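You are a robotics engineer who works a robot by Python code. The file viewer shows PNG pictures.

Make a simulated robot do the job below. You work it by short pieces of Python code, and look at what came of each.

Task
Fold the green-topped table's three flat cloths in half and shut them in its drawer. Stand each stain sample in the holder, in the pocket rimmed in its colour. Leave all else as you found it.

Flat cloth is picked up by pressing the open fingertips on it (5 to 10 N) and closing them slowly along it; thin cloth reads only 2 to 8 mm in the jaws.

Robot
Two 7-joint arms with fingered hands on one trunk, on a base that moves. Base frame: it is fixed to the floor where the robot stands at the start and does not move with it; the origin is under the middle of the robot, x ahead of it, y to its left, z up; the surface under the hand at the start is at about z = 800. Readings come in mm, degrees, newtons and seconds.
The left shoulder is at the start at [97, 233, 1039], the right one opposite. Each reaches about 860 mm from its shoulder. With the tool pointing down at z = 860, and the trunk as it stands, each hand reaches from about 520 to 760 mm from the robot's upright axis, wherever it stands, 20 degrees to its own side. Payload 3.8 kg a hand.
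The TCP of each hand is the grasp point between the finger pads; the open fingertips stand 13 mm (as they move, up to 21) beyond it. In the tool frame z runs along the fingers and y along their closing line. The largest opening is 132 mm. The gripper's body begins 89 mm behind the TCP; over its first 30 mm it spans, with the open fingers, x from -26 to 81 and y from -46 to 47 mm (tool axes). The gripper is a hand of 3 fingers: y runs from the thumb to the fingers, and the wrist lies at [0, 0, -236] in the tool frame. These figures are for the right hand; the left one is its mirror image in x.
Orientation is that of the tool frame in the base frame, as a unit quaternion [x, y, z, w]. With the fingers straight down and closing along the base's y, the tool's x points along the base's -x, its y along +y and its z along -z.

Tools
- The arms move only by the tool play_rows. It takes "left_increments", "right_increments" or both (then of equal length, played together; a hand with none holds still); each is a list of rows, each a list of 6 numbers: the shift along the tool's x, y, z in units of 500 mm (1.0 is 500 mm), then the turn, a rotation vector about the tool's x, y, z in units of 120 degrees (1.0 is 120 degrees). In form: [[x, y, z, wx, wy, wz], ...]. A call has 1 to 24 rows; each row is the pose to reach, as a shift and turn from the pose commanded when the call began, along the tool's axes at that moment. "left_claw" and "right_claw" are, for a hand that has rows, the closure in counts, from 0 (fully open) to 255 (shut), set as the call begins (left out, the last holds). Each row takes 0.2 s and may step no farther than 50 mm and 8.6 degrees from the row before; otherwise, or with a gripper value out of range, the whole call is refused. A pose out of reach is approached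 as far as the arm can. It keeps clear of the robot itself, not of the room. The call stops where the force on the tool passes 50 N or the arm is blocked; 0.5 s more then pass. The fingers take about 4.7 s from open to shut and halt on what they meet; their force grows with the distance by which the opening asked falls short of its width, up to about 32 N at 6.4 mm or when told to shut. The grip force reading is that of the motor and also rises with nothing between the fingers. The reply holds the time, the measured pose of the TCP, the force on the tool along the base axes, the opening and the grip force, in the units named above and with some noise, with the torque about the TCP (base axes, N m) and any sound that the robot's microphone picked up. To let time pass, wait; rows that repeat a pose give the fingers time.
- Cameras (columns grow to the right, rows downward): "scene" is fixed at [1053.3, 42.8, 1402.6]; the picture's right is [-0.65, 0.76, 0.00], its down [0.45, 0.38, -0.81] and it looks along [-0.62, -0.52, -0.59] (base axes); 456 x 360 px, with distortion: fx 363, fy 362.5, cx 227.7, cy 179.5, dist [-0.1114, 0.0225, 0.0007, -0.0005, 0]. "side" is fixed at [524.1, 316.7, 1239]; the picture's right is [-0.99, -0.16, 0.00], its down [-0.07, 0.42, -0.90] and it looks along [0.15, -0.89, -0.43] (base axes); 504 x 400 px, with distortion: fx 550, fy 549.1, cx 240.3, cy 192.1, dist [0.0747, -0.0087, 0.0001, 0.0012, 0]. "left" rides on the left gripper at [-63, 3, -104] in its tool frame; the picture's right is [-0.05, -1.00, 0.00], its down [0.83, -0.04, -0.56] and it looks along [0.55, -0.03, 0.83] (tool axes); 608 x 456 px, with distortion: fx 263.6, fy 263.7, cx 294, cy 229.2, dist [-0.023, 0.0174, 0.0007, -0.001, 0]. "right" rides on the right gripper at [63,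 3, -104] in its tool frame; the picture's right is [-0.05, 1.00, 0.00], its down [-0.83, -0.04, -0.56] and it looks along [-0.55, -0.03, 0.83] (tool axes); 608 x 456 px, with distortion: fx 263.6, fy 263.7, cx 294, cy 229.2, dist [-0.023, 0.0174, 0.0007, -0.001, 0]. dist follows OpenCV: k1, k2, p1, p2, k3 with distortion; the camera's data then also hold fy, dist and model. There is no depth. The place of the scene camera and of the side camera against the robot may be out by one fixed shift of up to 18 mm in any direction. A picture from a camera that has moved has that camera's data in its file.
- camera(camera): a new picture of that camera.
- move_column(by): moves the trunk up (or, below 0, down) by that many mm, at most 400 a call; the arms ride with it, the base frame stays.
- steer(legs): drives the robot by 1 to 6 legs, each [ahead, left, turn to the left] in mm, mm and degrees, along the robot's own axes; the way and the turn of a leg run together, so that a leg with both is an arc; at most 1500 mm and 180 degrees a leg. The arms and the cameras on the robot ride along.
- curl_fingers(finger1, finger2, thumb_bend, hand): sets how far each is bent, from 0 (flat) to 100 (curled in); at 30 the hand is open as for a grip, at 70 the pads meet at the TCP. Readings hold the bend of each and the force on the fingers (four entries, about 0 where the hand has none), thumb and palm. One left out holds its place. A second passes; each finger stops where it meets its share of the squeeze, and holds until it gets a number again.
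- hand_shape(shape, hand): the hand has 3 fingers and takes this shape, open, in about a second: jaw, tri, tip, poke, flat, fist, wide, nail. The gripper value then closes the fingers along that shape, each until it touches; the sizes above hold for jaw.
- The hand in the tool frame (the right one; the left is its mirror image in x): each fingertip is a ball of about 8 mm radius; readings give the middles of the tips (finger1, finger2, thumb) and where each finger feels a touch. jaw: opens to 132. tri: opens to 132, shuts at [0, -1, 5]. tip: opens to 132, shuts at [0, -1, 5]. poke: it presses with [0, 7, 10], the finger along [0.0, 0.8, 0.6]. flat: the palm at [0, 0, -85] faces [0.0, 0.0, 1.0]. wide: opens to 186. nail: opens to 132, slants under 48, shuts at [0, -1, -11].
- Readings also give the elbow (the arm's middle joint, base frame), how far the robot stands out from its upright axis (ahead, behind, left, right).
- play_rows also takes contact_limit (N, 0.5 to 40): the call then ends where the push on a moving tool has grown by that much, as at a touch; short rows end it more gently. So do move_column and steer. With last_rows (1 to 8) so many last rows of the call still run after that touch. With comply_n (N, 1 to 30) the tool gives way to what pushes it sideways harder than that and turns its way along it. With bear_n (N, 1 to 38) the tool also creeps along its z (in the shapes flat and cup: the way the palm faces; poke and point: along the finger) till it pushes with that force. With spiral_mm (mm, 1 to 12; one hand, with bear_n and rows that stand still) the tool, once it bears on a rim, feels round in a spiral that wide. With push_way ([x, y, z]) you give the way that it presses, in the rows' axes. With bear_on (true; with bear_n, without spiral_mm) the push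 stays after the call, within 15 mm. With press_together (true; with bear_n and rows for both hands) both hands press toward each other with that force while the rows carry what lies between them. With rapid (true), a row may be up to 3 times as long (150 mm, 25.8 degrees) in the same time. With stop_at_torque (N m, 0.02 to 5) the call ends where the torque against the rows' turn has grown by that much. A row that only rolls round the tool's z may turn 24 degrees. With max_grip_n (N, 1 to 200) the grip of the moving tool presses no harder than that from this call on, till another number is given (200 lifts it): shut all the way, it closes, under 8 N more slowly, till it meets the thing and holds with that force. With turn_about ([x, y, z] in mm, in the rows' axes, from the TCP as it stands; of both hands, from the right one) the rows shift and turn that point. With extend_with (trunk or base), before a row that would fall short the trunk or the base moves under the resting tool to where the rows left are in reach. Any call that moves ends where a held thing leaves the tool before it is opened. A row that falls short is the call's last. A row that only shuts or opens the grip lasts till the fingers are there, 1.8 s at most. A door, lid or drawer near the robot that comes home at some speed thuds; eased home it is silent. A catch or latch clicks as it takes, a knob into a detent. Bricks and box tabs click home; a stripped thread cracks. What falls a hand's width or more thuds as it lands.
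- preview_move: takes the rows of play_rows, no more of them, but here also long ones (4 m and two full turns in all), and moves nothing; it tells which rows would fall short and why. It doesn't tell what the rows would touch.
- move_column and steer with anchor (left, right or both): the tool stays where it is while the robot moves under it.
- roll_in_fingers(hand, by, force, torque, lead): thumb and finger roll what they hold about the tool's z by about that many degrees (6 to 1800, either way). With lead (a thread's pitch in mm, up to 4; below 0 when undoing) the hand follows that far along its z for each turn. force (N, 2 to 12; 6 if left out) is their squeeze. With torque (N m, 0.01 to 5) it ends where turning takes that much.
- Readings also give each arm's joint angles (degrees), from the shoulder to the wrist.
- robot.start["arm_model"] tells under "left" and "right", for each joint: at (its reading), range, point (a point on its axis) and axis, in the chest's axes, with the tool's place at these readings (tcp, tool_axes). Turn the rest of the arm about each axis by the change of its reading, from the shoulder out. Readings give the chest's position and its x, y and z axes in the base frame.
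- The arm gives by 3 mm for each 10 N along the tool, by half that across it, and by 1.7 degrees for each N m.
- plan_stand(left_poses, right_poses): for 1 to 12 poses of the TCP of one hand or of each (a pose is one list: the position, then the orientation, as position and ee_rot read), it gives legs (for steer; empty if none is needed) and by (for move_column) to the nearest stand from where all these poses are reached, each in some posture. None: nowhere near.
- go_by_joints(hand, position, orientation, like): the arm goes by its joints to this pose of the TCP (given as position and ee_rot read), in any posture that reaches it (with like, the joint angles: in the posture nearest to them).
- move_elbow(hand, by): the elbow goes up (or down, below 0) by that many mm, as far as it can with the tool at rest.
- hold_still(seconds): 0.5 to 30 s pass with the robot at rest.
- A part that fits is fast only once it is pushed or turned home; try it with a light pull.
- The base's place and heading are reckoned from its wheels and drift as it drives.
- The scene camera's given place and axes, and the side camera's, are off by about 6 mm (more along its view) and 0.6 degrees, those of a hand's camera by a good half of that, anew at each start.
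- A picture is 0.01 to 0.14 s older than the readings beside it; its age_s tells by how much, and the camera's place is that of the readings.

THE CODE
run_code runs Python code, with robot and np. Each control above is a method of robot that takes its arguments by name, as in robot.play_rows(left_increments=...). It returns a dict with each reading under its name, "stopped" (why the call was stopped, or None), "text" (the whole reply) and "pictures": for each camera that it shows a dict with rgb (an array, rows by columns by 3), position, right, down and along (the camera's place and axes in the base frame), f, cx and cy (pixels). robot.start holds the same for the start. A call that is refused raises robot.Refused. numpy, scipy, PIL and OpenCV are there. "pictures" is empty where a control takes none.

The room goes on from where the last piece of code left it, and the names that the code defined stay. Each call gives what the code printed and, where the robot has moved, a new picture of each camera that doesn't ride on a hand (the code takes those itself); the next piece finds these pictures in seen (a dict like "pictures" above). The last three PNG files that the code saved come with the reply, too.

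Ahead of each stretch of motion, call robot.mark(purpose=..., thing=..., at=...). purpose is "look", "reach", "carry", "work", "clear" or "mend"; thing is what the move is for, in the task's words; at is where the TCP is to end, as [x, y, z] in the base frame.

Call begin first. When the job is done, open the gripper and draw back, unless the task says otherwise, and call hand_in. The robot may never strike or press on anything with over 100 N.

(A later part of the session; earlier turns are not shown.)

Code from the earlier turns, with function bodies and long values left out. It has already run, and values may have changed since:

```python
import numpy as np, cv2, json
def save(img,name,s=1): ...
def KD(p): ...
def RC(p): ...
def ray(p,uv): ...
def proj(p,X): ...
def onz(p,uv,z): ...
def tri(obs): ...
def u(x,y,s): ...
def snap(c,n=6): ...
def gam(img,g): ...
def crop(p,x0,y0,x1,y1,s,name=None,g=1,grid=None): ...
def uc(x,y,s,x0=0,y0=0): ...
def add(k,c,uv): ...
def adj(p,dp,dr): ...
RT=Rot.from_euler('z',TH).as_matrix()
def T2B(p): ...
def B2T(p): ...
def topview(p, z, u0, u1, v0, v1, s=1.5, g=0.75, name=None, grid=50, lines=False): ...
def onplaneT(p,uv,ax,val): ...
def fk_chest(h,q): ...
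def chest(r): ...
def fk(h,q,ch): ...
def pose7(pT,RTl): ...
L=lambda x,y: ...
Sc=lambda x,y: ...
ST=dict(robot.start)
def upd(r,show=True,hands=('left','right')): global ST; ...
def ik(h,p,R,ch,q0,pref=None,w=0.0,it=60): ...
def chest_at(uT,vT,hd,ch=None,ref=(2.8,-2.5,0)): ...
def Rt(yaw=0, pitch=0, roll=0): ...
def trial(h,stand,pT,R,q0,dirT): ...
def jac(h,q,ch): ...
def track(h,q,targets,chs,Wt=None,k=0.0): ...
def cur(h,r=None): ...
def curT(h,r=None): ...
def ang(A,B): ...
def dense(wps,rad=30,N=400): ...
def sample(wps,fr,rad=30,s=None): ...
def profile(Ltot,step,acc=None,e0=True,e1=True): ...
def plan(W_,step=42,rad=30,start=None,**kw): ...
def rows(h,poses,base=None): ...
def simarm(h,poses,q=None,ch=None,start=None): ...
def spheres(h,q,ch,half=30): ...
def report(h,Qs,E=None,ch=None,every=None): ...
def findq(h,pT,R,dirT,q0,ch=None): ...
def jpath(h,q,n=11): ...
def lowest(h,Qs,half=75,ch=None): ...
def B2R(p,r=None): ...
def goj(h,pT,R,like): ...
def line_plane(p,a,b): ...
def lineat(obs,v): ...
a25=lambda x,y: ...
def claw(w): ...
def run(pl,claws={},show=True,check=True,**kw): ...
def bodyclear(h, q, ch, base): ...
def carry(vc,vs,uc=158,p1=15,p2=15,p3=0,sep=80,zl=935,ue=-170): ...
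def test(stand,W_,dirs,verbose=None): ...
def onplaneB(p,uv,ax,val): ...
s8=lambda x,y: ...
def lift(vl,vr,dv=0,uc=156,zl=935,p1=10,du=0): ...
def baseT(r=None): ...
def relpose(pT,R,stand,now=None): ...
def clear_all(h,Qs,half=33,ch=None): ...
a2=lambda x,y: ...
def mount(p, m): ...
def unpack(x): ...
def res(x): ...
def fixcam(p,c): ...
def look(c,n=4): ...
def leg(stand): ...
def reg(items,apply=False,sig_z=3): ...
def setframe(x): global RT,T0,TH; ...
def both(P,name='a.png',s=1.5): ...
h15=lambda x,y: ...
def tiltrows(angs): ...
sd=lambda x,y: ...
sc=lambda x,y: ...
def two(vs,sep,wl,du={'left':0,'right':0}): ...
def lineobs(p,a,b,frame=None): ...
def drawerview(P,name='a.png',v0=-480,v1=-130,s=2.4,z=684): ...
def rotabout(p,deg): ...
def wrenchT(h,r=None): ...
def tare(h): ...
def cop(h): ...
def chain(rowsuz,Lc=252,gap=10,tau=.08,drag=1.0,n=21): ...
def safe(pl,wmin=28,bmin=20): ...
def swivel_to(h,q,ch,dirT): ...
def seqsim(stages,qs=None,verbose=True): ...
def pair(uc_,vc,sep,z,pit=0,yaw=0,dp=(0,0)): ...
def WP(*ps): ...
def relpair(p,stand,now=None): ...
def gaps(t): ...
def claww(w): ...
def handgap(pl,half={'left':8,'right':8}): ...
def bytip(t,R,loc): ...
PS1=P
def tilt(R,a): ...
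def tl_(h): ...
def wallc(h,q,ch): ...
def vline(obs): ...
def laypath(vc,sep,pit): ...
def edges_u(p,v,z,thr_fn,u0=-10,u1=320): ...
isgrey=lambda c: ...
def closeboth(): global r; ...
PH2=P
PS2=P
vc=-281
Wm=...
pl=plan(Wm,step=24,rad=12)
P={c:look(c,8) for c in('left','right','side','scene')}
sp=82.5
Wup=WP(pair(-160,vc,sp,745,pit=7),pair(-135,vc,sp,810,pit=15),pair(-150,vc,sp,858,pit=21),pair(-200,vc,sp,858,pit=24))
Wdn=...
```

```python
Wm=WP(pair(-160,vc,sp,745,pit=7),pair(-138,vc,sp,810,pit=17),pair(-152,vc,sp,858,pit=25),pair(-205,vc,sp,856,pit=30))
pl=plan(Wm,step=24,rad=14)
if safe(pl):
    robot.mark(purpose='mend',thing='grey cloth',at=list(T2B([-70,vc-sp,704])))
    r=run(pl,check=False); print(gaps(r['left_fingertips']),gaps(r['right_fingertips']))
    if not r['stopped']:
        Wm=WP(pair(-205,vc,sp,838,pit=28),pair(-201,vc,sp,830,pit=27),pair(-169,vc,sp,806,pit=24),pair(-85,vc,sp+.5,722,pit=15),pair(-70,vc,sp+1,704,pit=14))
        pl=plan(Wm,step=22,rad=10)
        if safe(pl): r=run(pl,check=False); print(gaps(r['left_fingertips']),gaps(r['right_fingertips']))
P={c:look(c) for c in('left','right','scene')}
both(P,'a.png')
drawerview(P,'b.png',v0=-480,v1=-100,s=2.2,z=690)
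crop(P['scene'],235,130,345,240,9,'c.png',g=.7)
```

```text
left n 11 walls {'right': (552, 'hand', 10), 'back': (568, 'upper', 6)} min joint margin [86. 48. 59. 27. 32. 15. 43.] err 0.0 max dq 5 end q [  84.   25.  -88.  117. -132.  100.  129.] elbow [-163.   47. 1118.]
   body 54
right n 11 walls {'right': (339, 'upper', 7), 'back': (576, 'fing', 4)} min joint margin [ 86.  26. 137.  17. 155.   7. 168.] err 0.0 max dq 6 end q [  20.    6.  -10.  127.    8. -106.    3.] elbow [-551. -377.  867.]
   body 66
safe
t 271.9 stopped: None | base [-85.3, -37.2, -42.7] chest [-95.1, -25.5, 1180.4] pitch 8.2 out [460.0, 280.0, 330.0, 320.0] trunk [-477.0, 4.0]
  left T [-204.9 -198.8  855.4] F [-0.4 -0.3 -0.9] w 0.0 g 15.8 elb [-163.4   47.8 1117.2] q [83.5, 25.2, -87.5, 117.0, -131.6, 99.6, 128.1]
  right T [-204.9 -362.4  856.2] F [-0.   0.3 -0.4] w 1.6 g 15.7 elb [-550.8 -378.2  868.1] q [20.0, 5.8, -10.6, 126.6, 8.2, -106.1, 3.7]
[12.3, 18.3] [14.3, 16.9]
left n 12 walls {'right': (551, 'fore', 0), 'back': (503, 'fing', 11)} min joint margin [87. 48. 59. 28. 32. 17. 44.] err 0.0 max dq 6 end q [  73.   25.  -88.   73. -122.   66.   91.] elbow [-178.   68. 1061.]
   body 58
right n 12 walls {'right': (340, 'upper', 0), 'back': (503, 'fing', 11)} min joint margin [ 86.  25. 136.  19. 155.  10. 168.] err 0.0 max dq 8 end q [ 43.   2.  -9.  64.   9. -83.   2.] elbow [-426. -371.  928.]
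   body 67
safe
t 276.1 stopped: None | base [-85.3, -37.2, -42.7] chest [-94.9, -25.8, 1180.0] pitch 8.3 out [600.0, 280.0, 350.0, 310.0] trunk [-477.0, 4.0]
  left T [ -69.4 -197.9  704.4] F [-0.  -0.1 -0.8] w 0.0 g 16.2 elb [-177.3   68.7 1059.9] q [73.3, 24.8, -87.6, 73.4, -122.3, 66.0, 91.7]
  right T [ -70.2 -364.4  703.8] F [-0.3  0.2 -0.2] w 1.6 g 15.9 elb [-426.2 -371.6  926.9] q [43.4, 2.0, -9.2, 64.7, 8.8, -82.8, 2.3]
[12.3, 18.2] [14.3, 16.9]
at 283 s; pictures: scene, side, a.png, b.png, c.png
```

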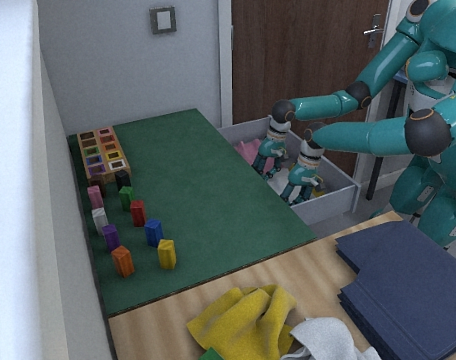

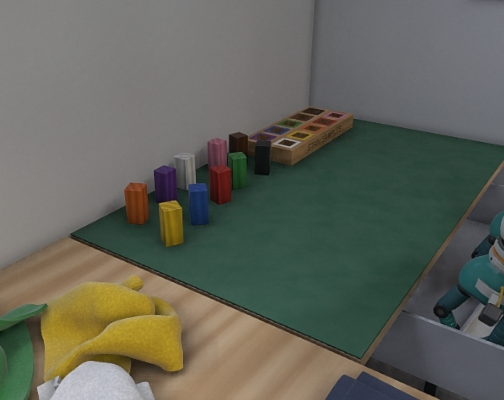

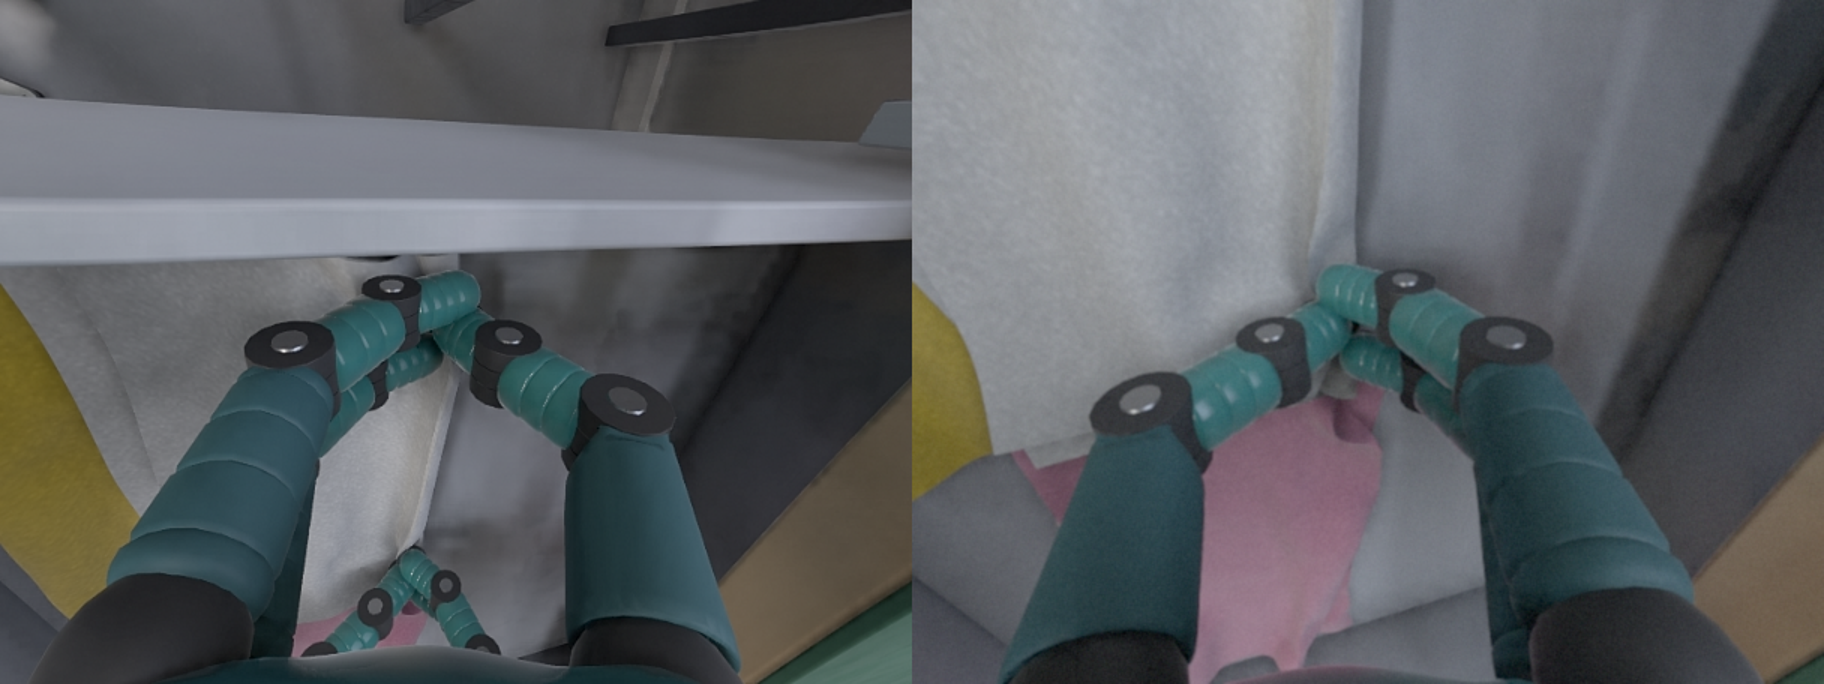

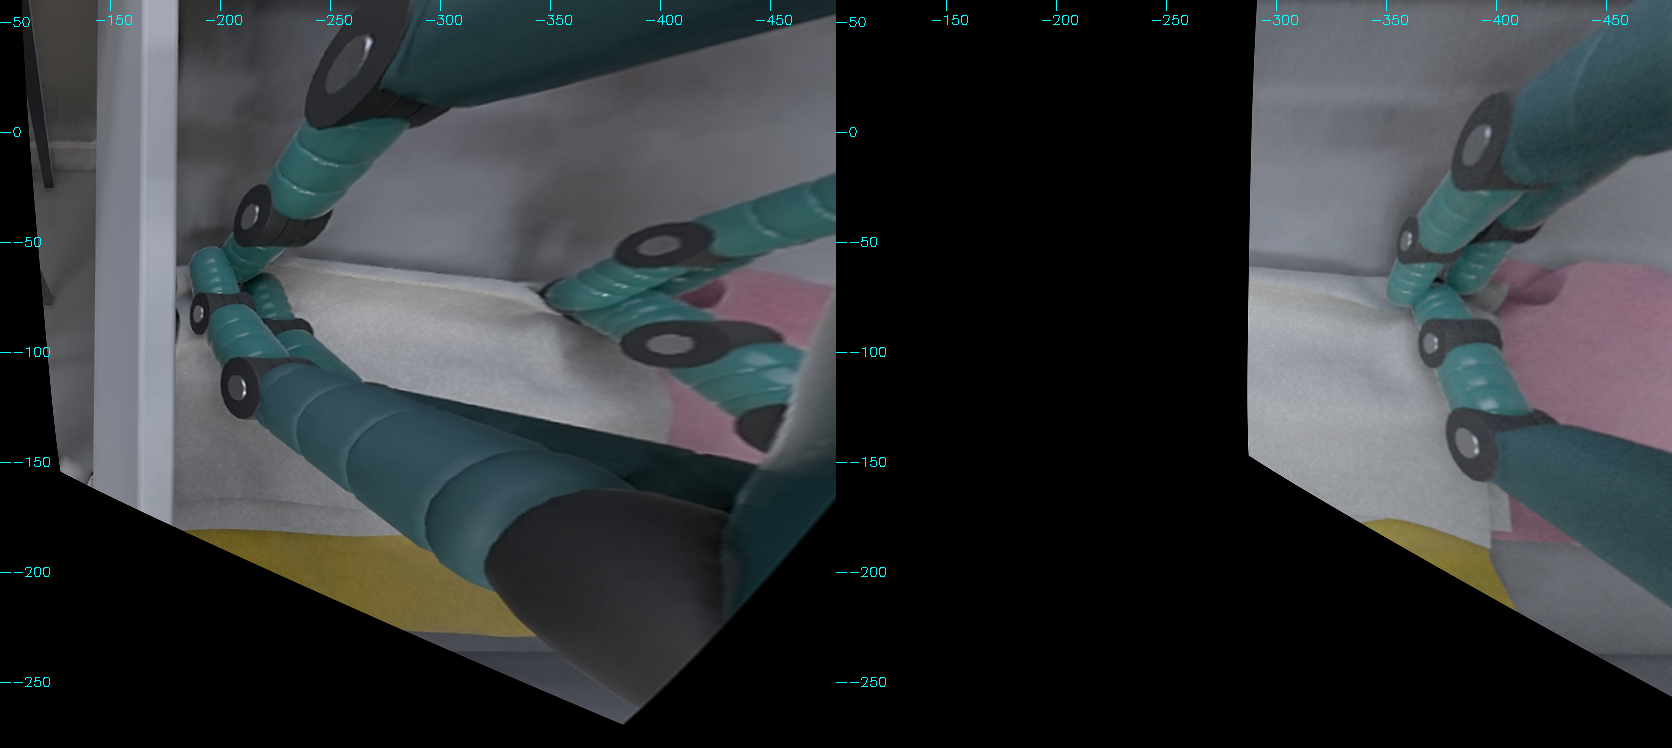

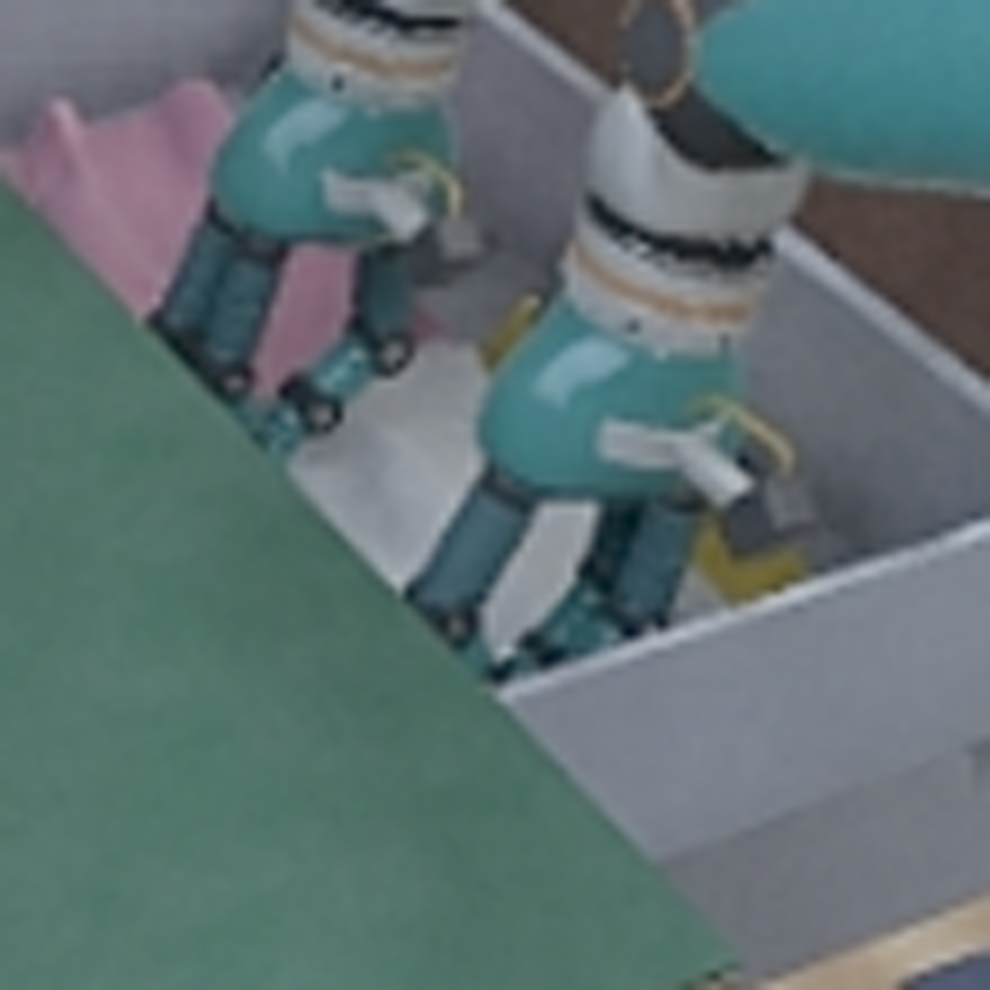

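```python
robot.mark(purpose='clear',thing='grey cloth',at=list(T2B([-135,-400,830])))
a=WP(pair(-70,vc,sp+1,705,pit=14),pair(-71,vc,sp+1,706,pit=13),pair(-72,vc,sp+1,707,pit=12),pair(-73,vc,sp+1,708,pit=12))
r=run(a,{'left':22,'right':22},check=False)
Wm={'left':[([-78,-199,738],Rt(180,12)),([-112,-215,800],Rt(180,14)),([-125,-225,835],Rt(176,16))],'right':[([-78,-365,738],Rt(0,12)),([-112,-385,800],Rt(0,16)),([-135,-410,835],Rt(0,22))]}
pl=plan(Wm,step=28,rad=14,acc=10)
if safe(pl): r=run(pl,check=False)
P={c:look(c,6) for c in('left','right','scene')}
both(P,'a.png')
drawerview(P,'b.png',v0=-650,v1=-130,s=1.8,z=690)
crop(P['scene'],225,120,355,230,8,'c.png',g=.7)
```

```text
t 285.0 stopped: None | base [-85.4, -37.2, -42.7] chest [-95.0, -25.8, 1180.0] pitch 8.3 out [610.0, 280.0, 350.0, 310.0] trunk [-477.0, 4.0]
  left T [ -72.7 -197.1  708.7] F [-0.4 -0.4 -0.6] w 22.6 g 0.1 elb [-175.9   70.4 1063.2] q [73.5, 25.4, -86.7, 73.5, -119.8, 66.5, 89.9]
  right T [ -72.7 -365.1  708.5] F [-0.4 -0.2 -0.3] w 22.6 g 0.0 elb [-420.5 -372.3  930.9] q [44.6, 2.0, -9.0, 64.0, 9.2, -85.1, 2.3]
left n 8 walls {'right': (525, 'fore', 7), 'back': (506, 'fing', 0)} min joint margin [86. 49. 61. 49. 45. 33. 71.] err 0.0 max dq 5 end q [  84.   29.  -83.   95. -117.   82.  101.] elbow [-157.   64. 1129.]
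   body 173
right n 8 walls {'right': (312, 'upper', 7), 'back': (506, 'fing', 0)} min joint margin [100.  25. 138.  40. 151.  10. 169.] err 0.0 max dq 8 end q [  34.    8.   -4.  104.   13. -105.    1.] elbow [-480. -406.  900.]
   body 123
safe
t 287.1 stopped: None | base [-85.3, -37.2, -42.7] chest [-94.9, -25.9, 1179.9] pitch 8.3 out [560.0, 280.0, 340.0, 320.0] trunk [-477.0, 4.0]
  left T [-125.2 -224.9  835.5] F [-0.5 -0.4 -0.8] w 22.6 g 0.0 elb [-155.7   64.2 1132. ] q [84.8, 29.1, -83.7, 95.3, -116.6, 81.4, 101.4]
  right T [-134.9 -410.5  834.7] F [-0.6  0.1 -0.2] w 22.6 g 0.1 elb [-479.4 -406.9  899.9] q [33.9, 8.6, -4.6, 103.7, 13.5, -104.6, 0.4]
at 287 s; pictures: scene, side, a.png, b.png, c.png
```

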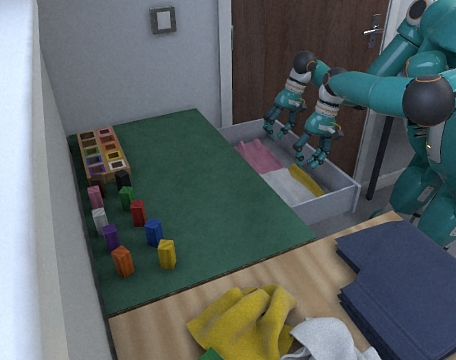

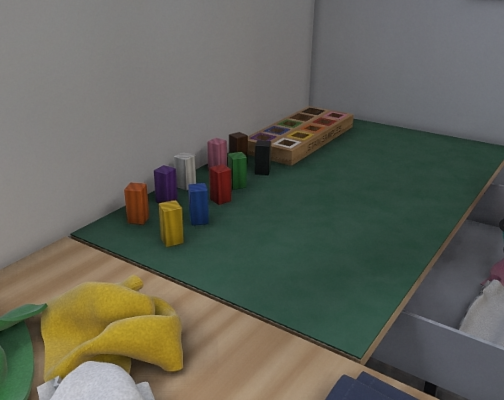

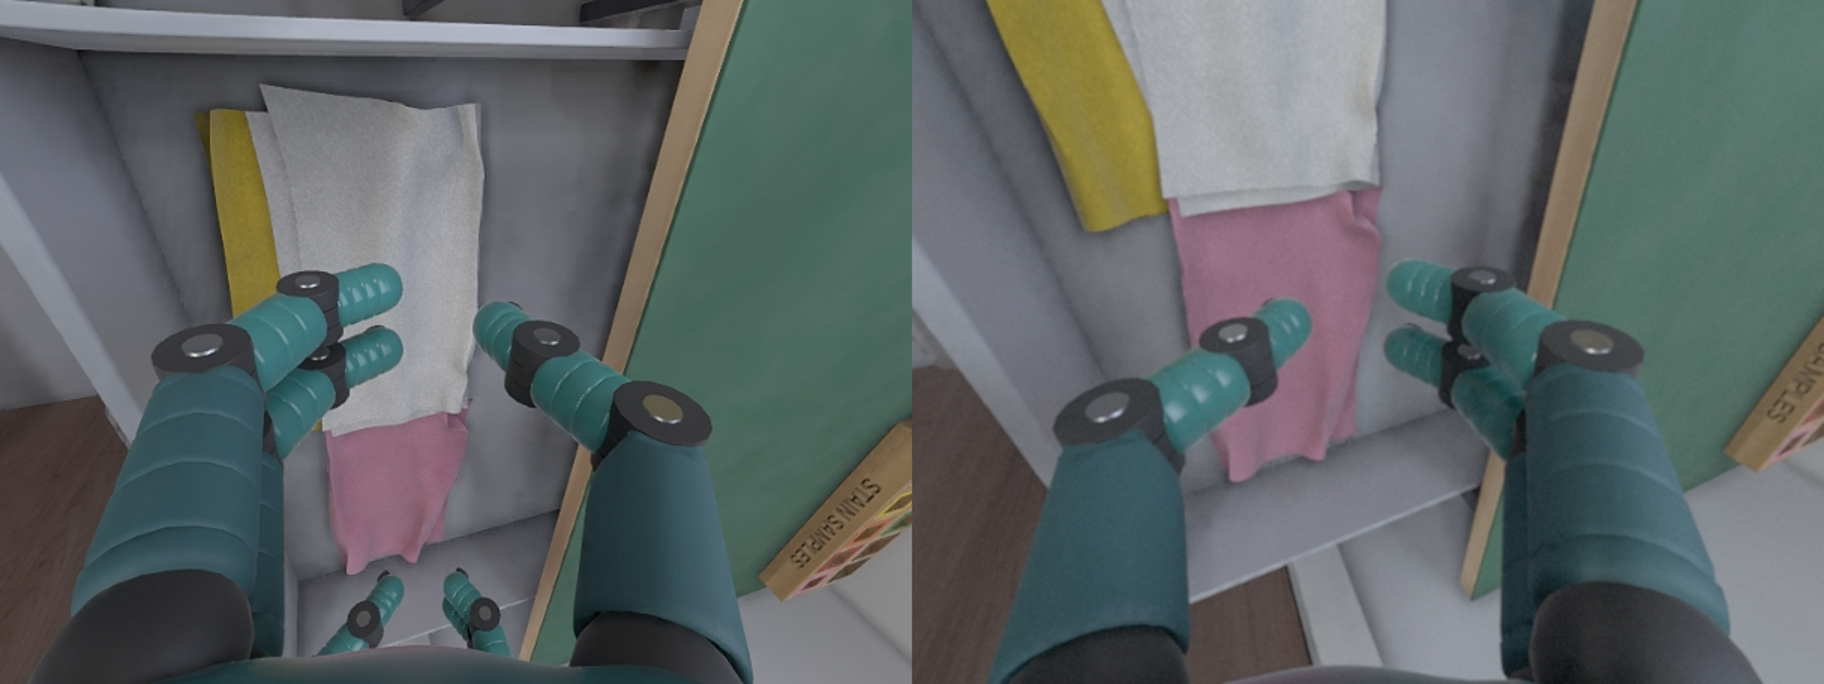

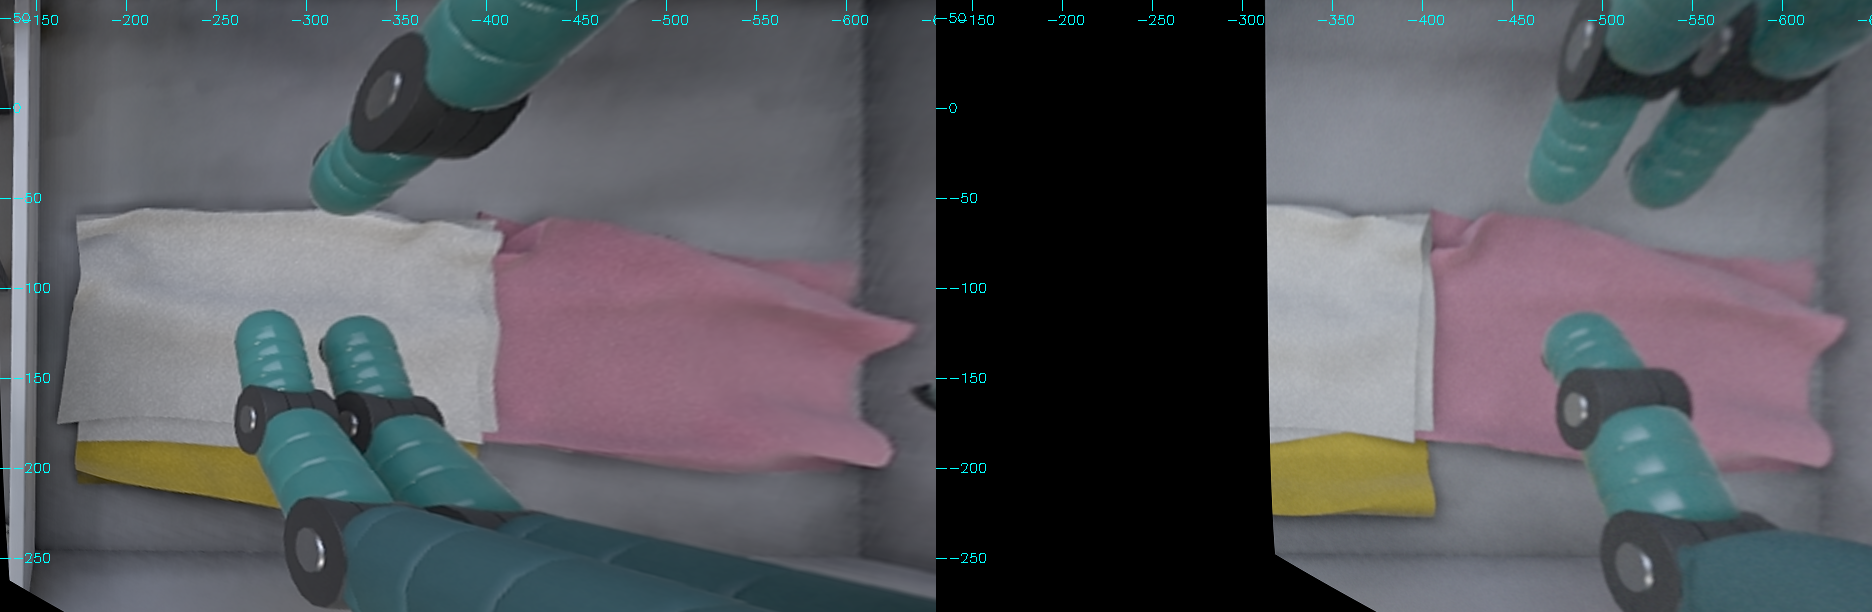

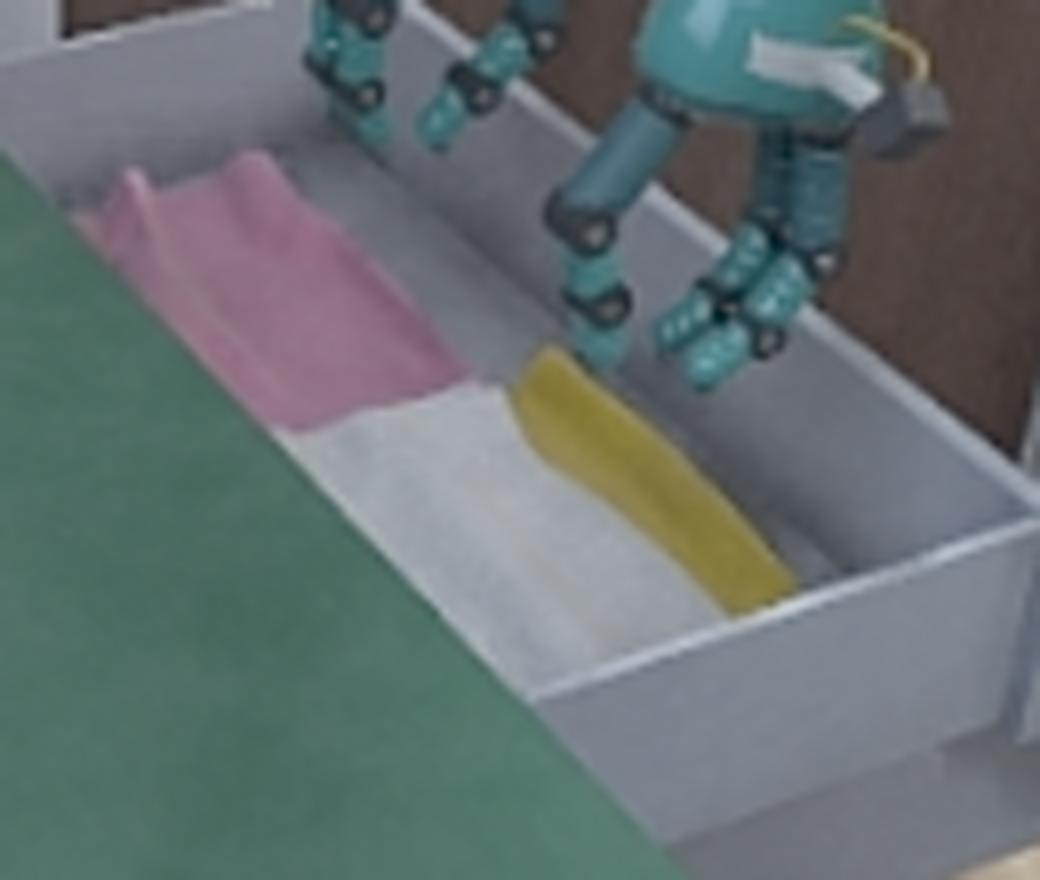

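```python
print('side cam',B2T(P['scene']['position']),B2T(PS1['side']['position']))
S=(-170,-455,-28); now=baseT()
pre=(np.array([285,-190,945.]),Rt(90,38)); relL=relpose(*pre,S); print(relL[0].round())
Wm={'right':[([-225,-475,838],Rt(0,45)),([-296,-508,805],Rt(0,62)),([-300,-510,740],Rt(0,69)),([-288,-510,712],Rt(0,70))],
    'left':[([-130,-170,900],Rt(155,20)),([-135,-60,945],Rt(130,28)),([-140,60,945],Rt(112,34)),(relL[0],relL[1])]}
pl=plan(Wm,step=44,rad=30); print(len(pl['left']),handgap(pl,{'left':30,'right':20})); safe(pl)
for h in pl: Qs,E=simarm(h,pl[h]); report(h,Qs,E,every=4)
q_={h:simarm(h,pl[h])[0][-1] for h in pl}
seqsim([('push',now,{'right':[([-10,-510,712],Rt(0,70))]},{})],qs=q_)
```

```text
side cam [ 438.5  453.4 1398.9] [-152.6  467.4 1229.4]
[-167.  240.  945.]
15 (92, 'hand', 'cam', 0)
right n 15 walls {'right': (240, 'fore', 9), 'back': (590, 'fing', 0)} min joint margin [ 48.  32. 135.  17.  77.  12.  97.] err 0.0 max dq 10 end q [-15.  17.   4.  99.  87. -24. -75.] elbow [-767. -388.  885.]
   body 103
left n 15 walls {'right': (533, 'hand', 0), 'back': (558, 'upper', 3)} min joint margin [18.  0.  0.  0. 18. 29. 72.] err 98.6 max dq 60 end q [ 135.  146. -146.  144. -142.   66.  -27.] elbow [-505.  434. 1156.]
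   body 116
left hand would fall short: row 9, 10, 11, 12, 13, 14, 15 (row 9: joint 4 at its end (1 is at the shoulder); short by 27.0 mm and 4.0 degrees; the last pose is in reach with the trunk moved by -250.0 mm; with extend_with the robot looks for a place from which the rows are in reach)
left fingertips at the last pose, as now bent (base frame): [[438.0, 118.0, 949.0], [419.0, 123.0, 935.0], [418.0, 83.0, 943.0]]
right fingertips at the last pose, as now bent (base frame): [[15.0, -521.0, 729.0], [4.0, -543.0, 728.0], [-4.0, -526.0, 692.0]]
NOT SAFE
right n 15 walls {'right': (240, 'fore', 9), 'back': (590, 'fing', 0)} min joint margin [ 48.  32. 135.  17.  77.  12.  97.] err 0.0 max dq 10 end q [-15.  17.   4.  99.  87. -24. -75.] elbow [-767. -388.  885.]
     0 [-147. -419.  835.] [  30.    9.   -4.  108.   14. -103.   -1.] elb [-500. -410.  891.]
     4 [-253. -488.  825.] [ -4.  13.  10. 127.  32. -67. -18.] elb [-701. -391.  865.]
     8 [-299. -509.  759.] [-18.  17.   7. 112.  65. -31. -51.] elb [-785. -383.  892.]
     12 [-291. -510.  719.] [-16.  18.   4. 101.  85. -24. -72.] elb [-773. -390.  888.]
left n 15 walls {'right': (533, 'hand', 0), 'back': (558, 'upper', 3)} min joint margin [18.  0.  0.  0. 18. 29. 72.] err 98.6 max dq 60 end q [ 135.  146. -146.  144. -142.   66.  -27.] elbow [-505.  434. 1156.]
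     0 [-126. -217.  844.] [  86.   31.  -84.   98. -116.   82.  100.] elb [-154.   71. 1139.]
     4 [-132. -127.  918.] [  93.   48.  -86.  122. -116.   86.   80.] elb [-147.  151. 1209.]
     8 [-147.  -12.  947.] [ 139.   55. -146.  144. -132.   45.   80.] elb [-226.  163. 1410.]
     12 [-103.  234.  993.] [ 152.  146. -146.  144. -134.   77.  -30.] elb [-464.  428. 1127.]
-- push [-569.3  -99.6  -18. ] from {'left': [-131.0, 266.0, 939.0], 'right': [-287.0, -513.0, 713.0]}
  body 132 right n 13 walls {'right': (238, 'hand', 2), 'back': (468, 'fing', 12)} min joint margin [ 52.  34. 144.  45.  78.  92.  98.] err 0.0 max dq 6 end q [ 31.  11.   1.  54.  80. -17. -73.] elbow [-500. -424.  895.]
at 287 s; pictures: scene, side
```

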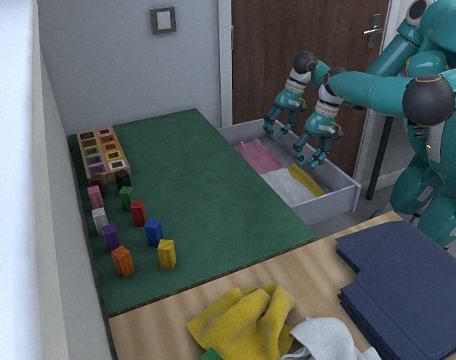

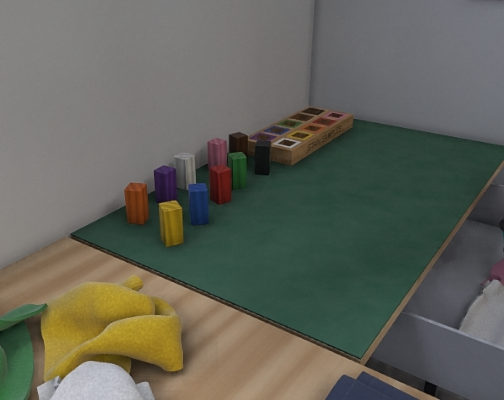

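```python
PSs=look('side',12); PSc=look('scene',12)
crop(PSs,110,95,370,260,7,'a.png',g=.7,grid=10)
crop(PS2['left'],410,0,608,270,6,'b.png',g=.7,grid=20)
crop(PSc,70,115,190,290,7,'c.png',g=.7,grid=10)
```

```text
at 287 s; pictures: a.png, b.png, c.png
```

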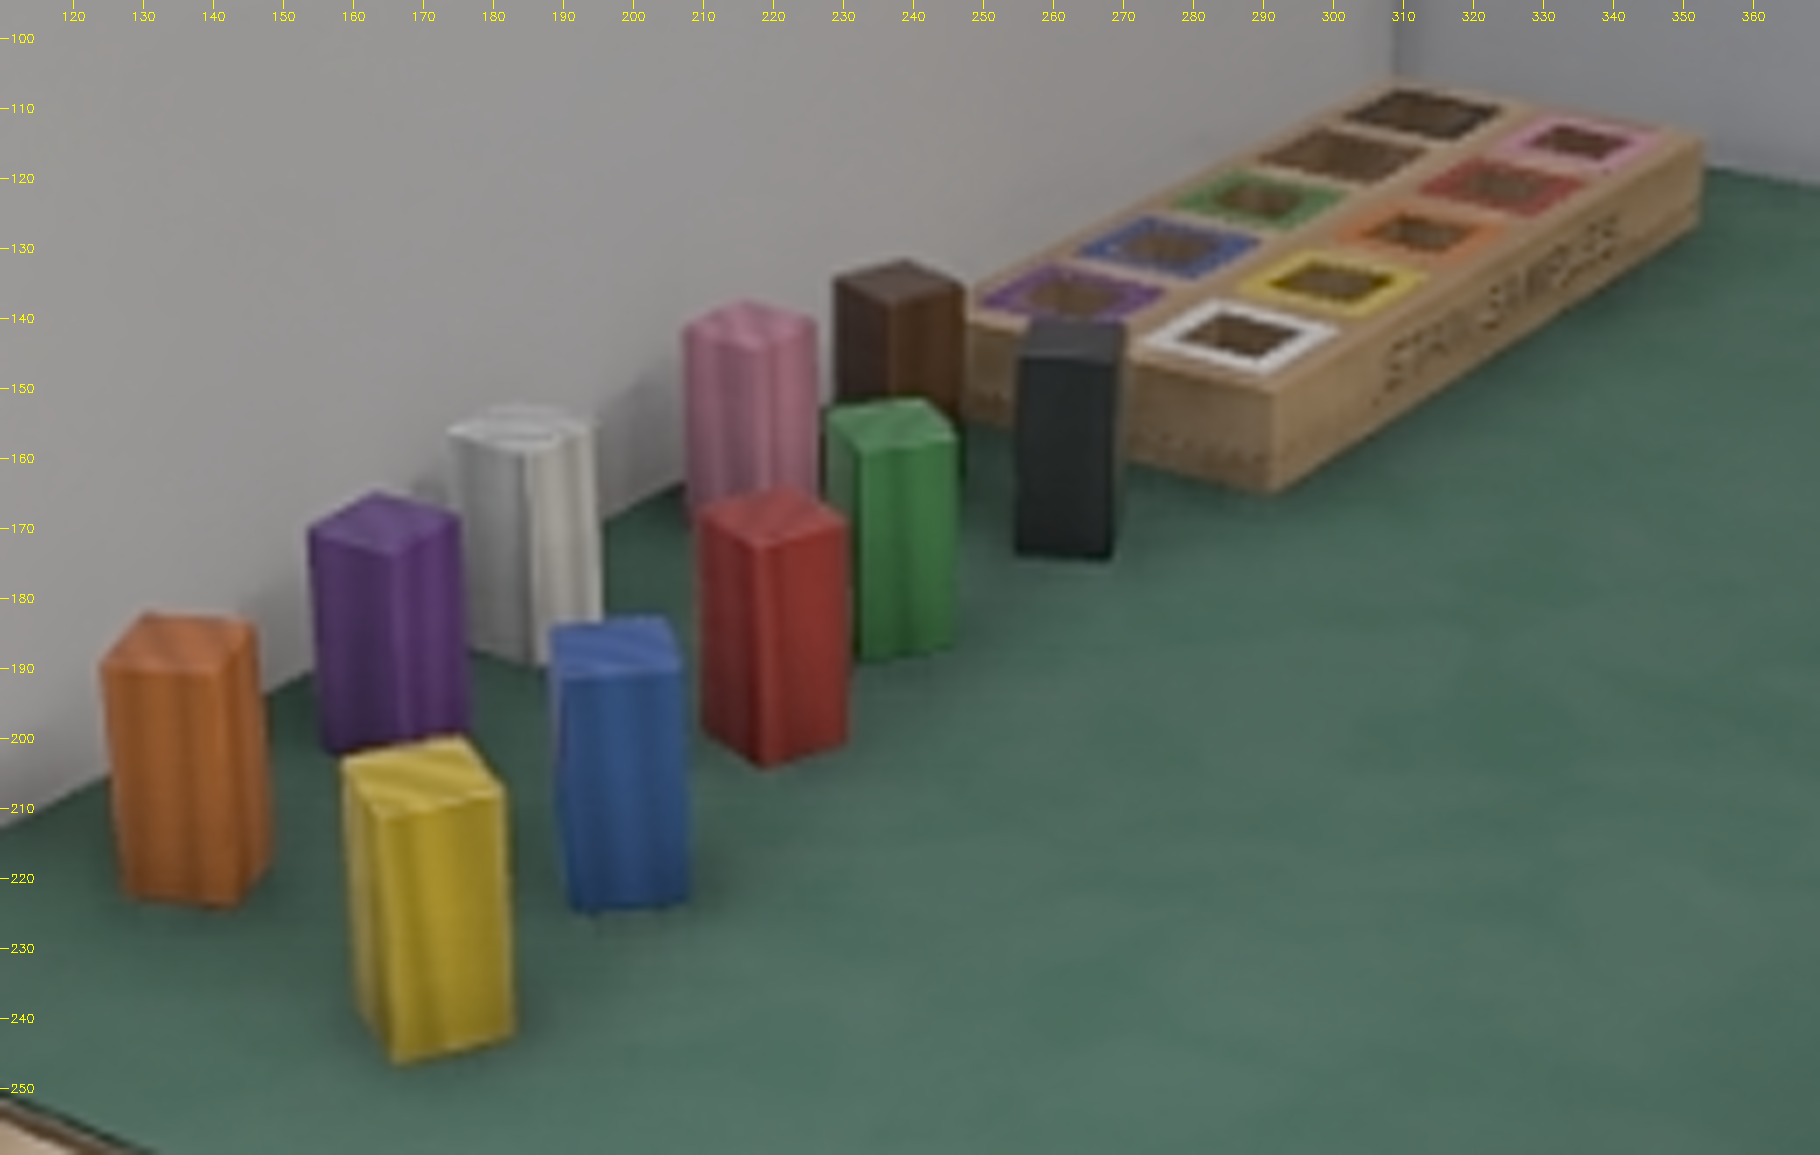

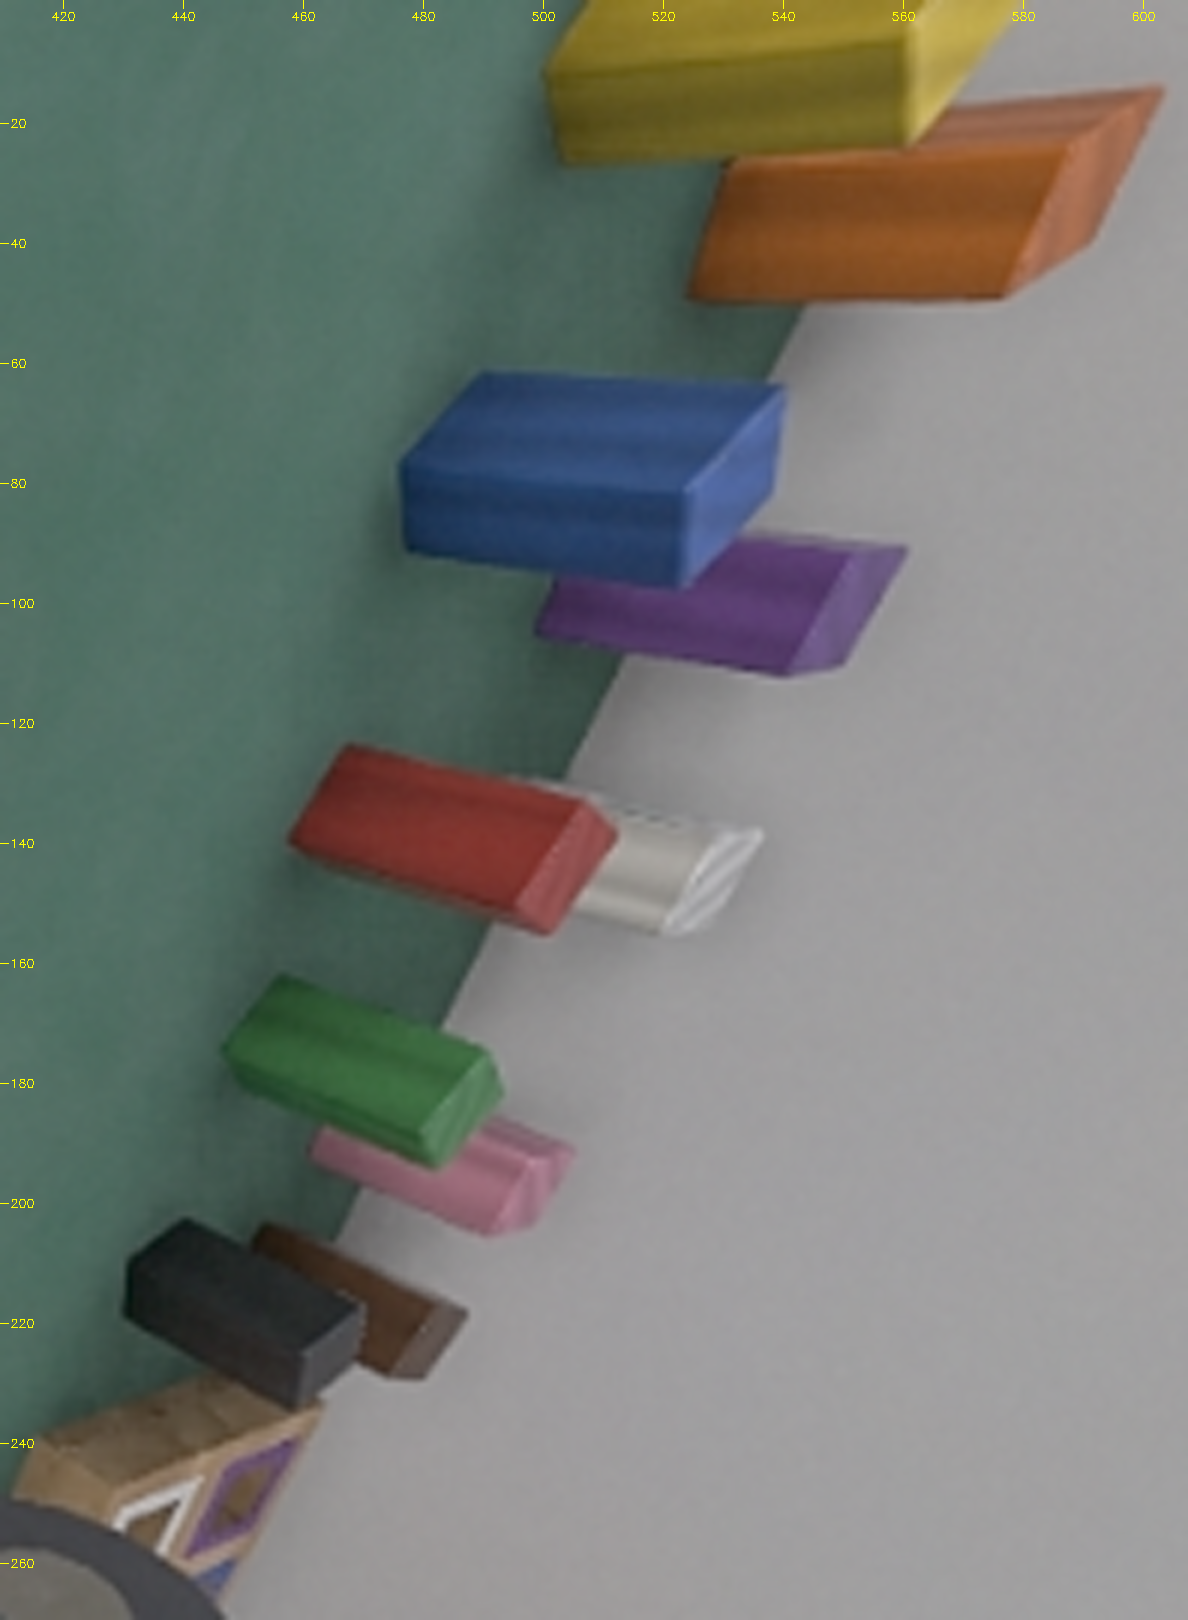

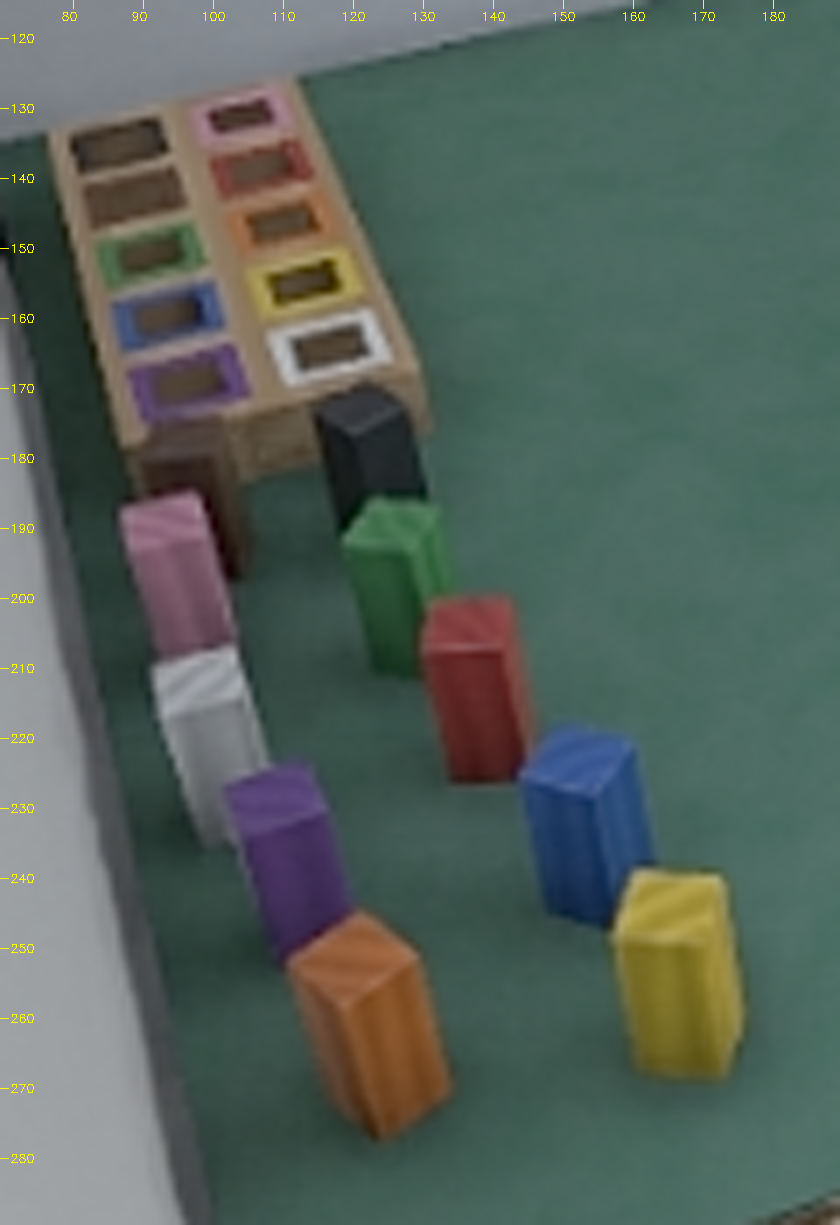

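```python
tops={'orange':[(145,612),(255,620),(224,674),(101,664)],'yellow':[(340,763),(463,738),(506,790),(382,817)],'purple':[(375,491),(461,516),(392,556),(306,531)],
'blue':[(549,623),(664,617),(682,669),(562,675)],'white':[(520,402),(601,420),(527,451),(447,430)],'red':[(784,487),(849,520),(762,546),(696,512)],'pink':[(743,299),(819,322),(757,350),(682,326)],
'green':[(826,409),(920,397),(958,431),(862,443)],'brown':[(903,260),(966,286),(894,305),(832,278)],'black':[(1029,320),(1127,322),(1113,359),(1014,355)]}
su=lambda x,y:uc(x,y,7,110,95)
for t,b in(((382,817),(396,1065)),((506,790),(516,1035)),((562,675),(572,913)),((762,546),(767,768)),((1113,359),(1112,560))):
    B=B2T(onz(PSs,su(*b),798)); o=B2T(PSs['position']); d=ray(PSs,su(*t))@RT; s=np.linalg.norm(B[:2]-o[:2])/np.linalg.norm(d[:2]); print('h %.1f'%((o+d*s)[2]-798),end=' ')
def sqfit(C):
    C=np.array(C)[:,:2]; c=C.mean(0); z=(C-c)@[1,1j]; a=np.angle((z**4).mean())/4+np.pi/4
    return c,(np.degrees(a)+45)%90-45,np.abs(z).mean()*2**.5
print()
SM={}
for k,c in tops.items():
    C=[B2T(onz(PSs,su(*x),860)) for x in c]; c_,a,s=sqfit(C); SM[k]=np.r_[c_,a]; print(k,c_.round(1),round(a,1),round(s,1))
# holder
B=B2T(onz(PSs,su(1274,493),798)); o=B2T(PSs['position']); d=ray(PSs,su(1274,392))@RT; s=np.linalg.norm(B[:2]-o[:2])/np.linalg.norm(d[:2]); print('holder corner',B.round(1),(o+d*s).round(1))
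zt=(o+d*s)[2]
for k,x in dict(white=(1240,335),yellow=(1331,283),orange=(1418,234),red=(1502,187),pink=(1581,143),purple=(1072,296),blue=(1168,248),green=(1257,201),brown=(1342,156),black=(1423,115)).items(): print(k,B2T(onz(PSs,su(*x),zt)).round(1))
print(sqfit([B2T(onz(PSs,su(*x),zt)) for x in((1178,337),(1233,315),(1303,333),(1256,358))]),sqfit([B2T(onz(PSs,su(*x),zt)) for x in((1140,343),(1219,299),(1341,330),(1264,374))]))
```

```text
h 59.8 h 59.7 h 60.6 h 59.8 h 59.2 
orange [422.7 -89.7] 25.6 27.8
yellow [334.3 -69.7] -29.9 27.1
purple [ 430.1 -166.4] 2.7 27.5
blue [ 341.3 -143.2] 43.2 27.2
white [ 442.5 -234.3] -1.2 25.9
red [ 355.4 -223. ] -17.7 26.2
pink [ 438.8 -326.8] -4.2 27.4
green [ 367.2 -290.8] -35.1 25.5
brown [ 424.4 -377.5] -17.7 26.7
black [ 360.5 -366.6] 26.9 27.3
holder corner [ 332.3 -433.5  798. ] [ 333.5 -432.9  829. ]
white [ 364.3 -467.2  829. ]
yellow [ 363.9 -521.7  829. ]
orange [ 363.1 -576.8  829. ]
red [ 362.1 -633.4  829. ]
pink [ 361.  -689.9  829. ]
purple [ 422.9 -467.7  829. ]
blue [ 421.3 -521.4  829. ]
green [ 421.  -576.6  829. ]
brown [ 420.7 -632.9  829. ]
black [ 419.4 -688.2  829. ]
(array([ 363.5, -467.2]), np.float64(-5.039982062961656), np.float64(25.838902767441823)) (array([ 363.7, -466.6]), np.float64(-1.8695856361882761), np.float64(43.720950379942394))
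at 287 s; pictures: none, as the robot has not moved
```

```python
p=P['left']; pT,R=curT('left')
def intool(p,uv,xpl,pose=None):
    pT,R=pose or curT('left'); o=R.T@(B2T(p['position'])-pT); d=R.T@(ray(p,uv)@RT); return o+d*(xpl-o[0])/d[0]
print('cam',R.T@(B2T(p['position'])-pT), ST['left_fingertips'])
for nm,uv,x in(('th tip',(497,323),0),('th dist',(547,337),-8),('th knu',(663,409),-10),('f1 tip',(381,287),-12),('f1 dist',(308,282),-20),('f1 knu',(203,346),-22),('f2 tip',(383,350),12),('f2 dist',(321,356),4)):
    print(nm,intool(p,h15(*uv),x).round(1))
for nm,uv,x in(('39 th tip',(520,323),0),('th dist',(567,340),-8),('th knu',(685,415),-10),('f1 tip',(353,286),-12),('f1 dist',(281,282),-20),('f1 knu',(175,351),-22)):
    print(nm,intool(p,h15(*uv),x).round(1))
crop(p,80,160,500,400,4,'a.png',g=.6,grid=20)
crop(P['scene'],290,85,350,175,12,'b.png',g=.6)
```

```text
cam [ -62.5    2.6 -104.8] [[-11.7, 18.6, 4.9], [12.2, 20.1, 4.6], [0.9, -20.1, 3.2]]
th tip [  0.  -18.3   3.3]
th dist [ -8.  -28.3 -16.6]
th knu [-10.  -45.4 -45.4]
f1 tip [-12.   17.5   0.1]
f1 dist [-20.   33.1 -15.8]
f1 knu [-22.   42.1 -47.7]
f2 tip [12.  17.9  2.6]
f2 dist [  4.   33.2 -13.3]
39 th tip [ -0.  -25.8   4. ]
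th dist [ -8.  -33.4 -17.6]
th knu [-10.  -49.2 -46.9]
f1 tip [-12.   25.6  -0.2]
f1 dist [-20.   39.5 -16.5]
f1 knu [-22.   45.9 -49.6]
at 287 s; pictures: a.png, b.png
```

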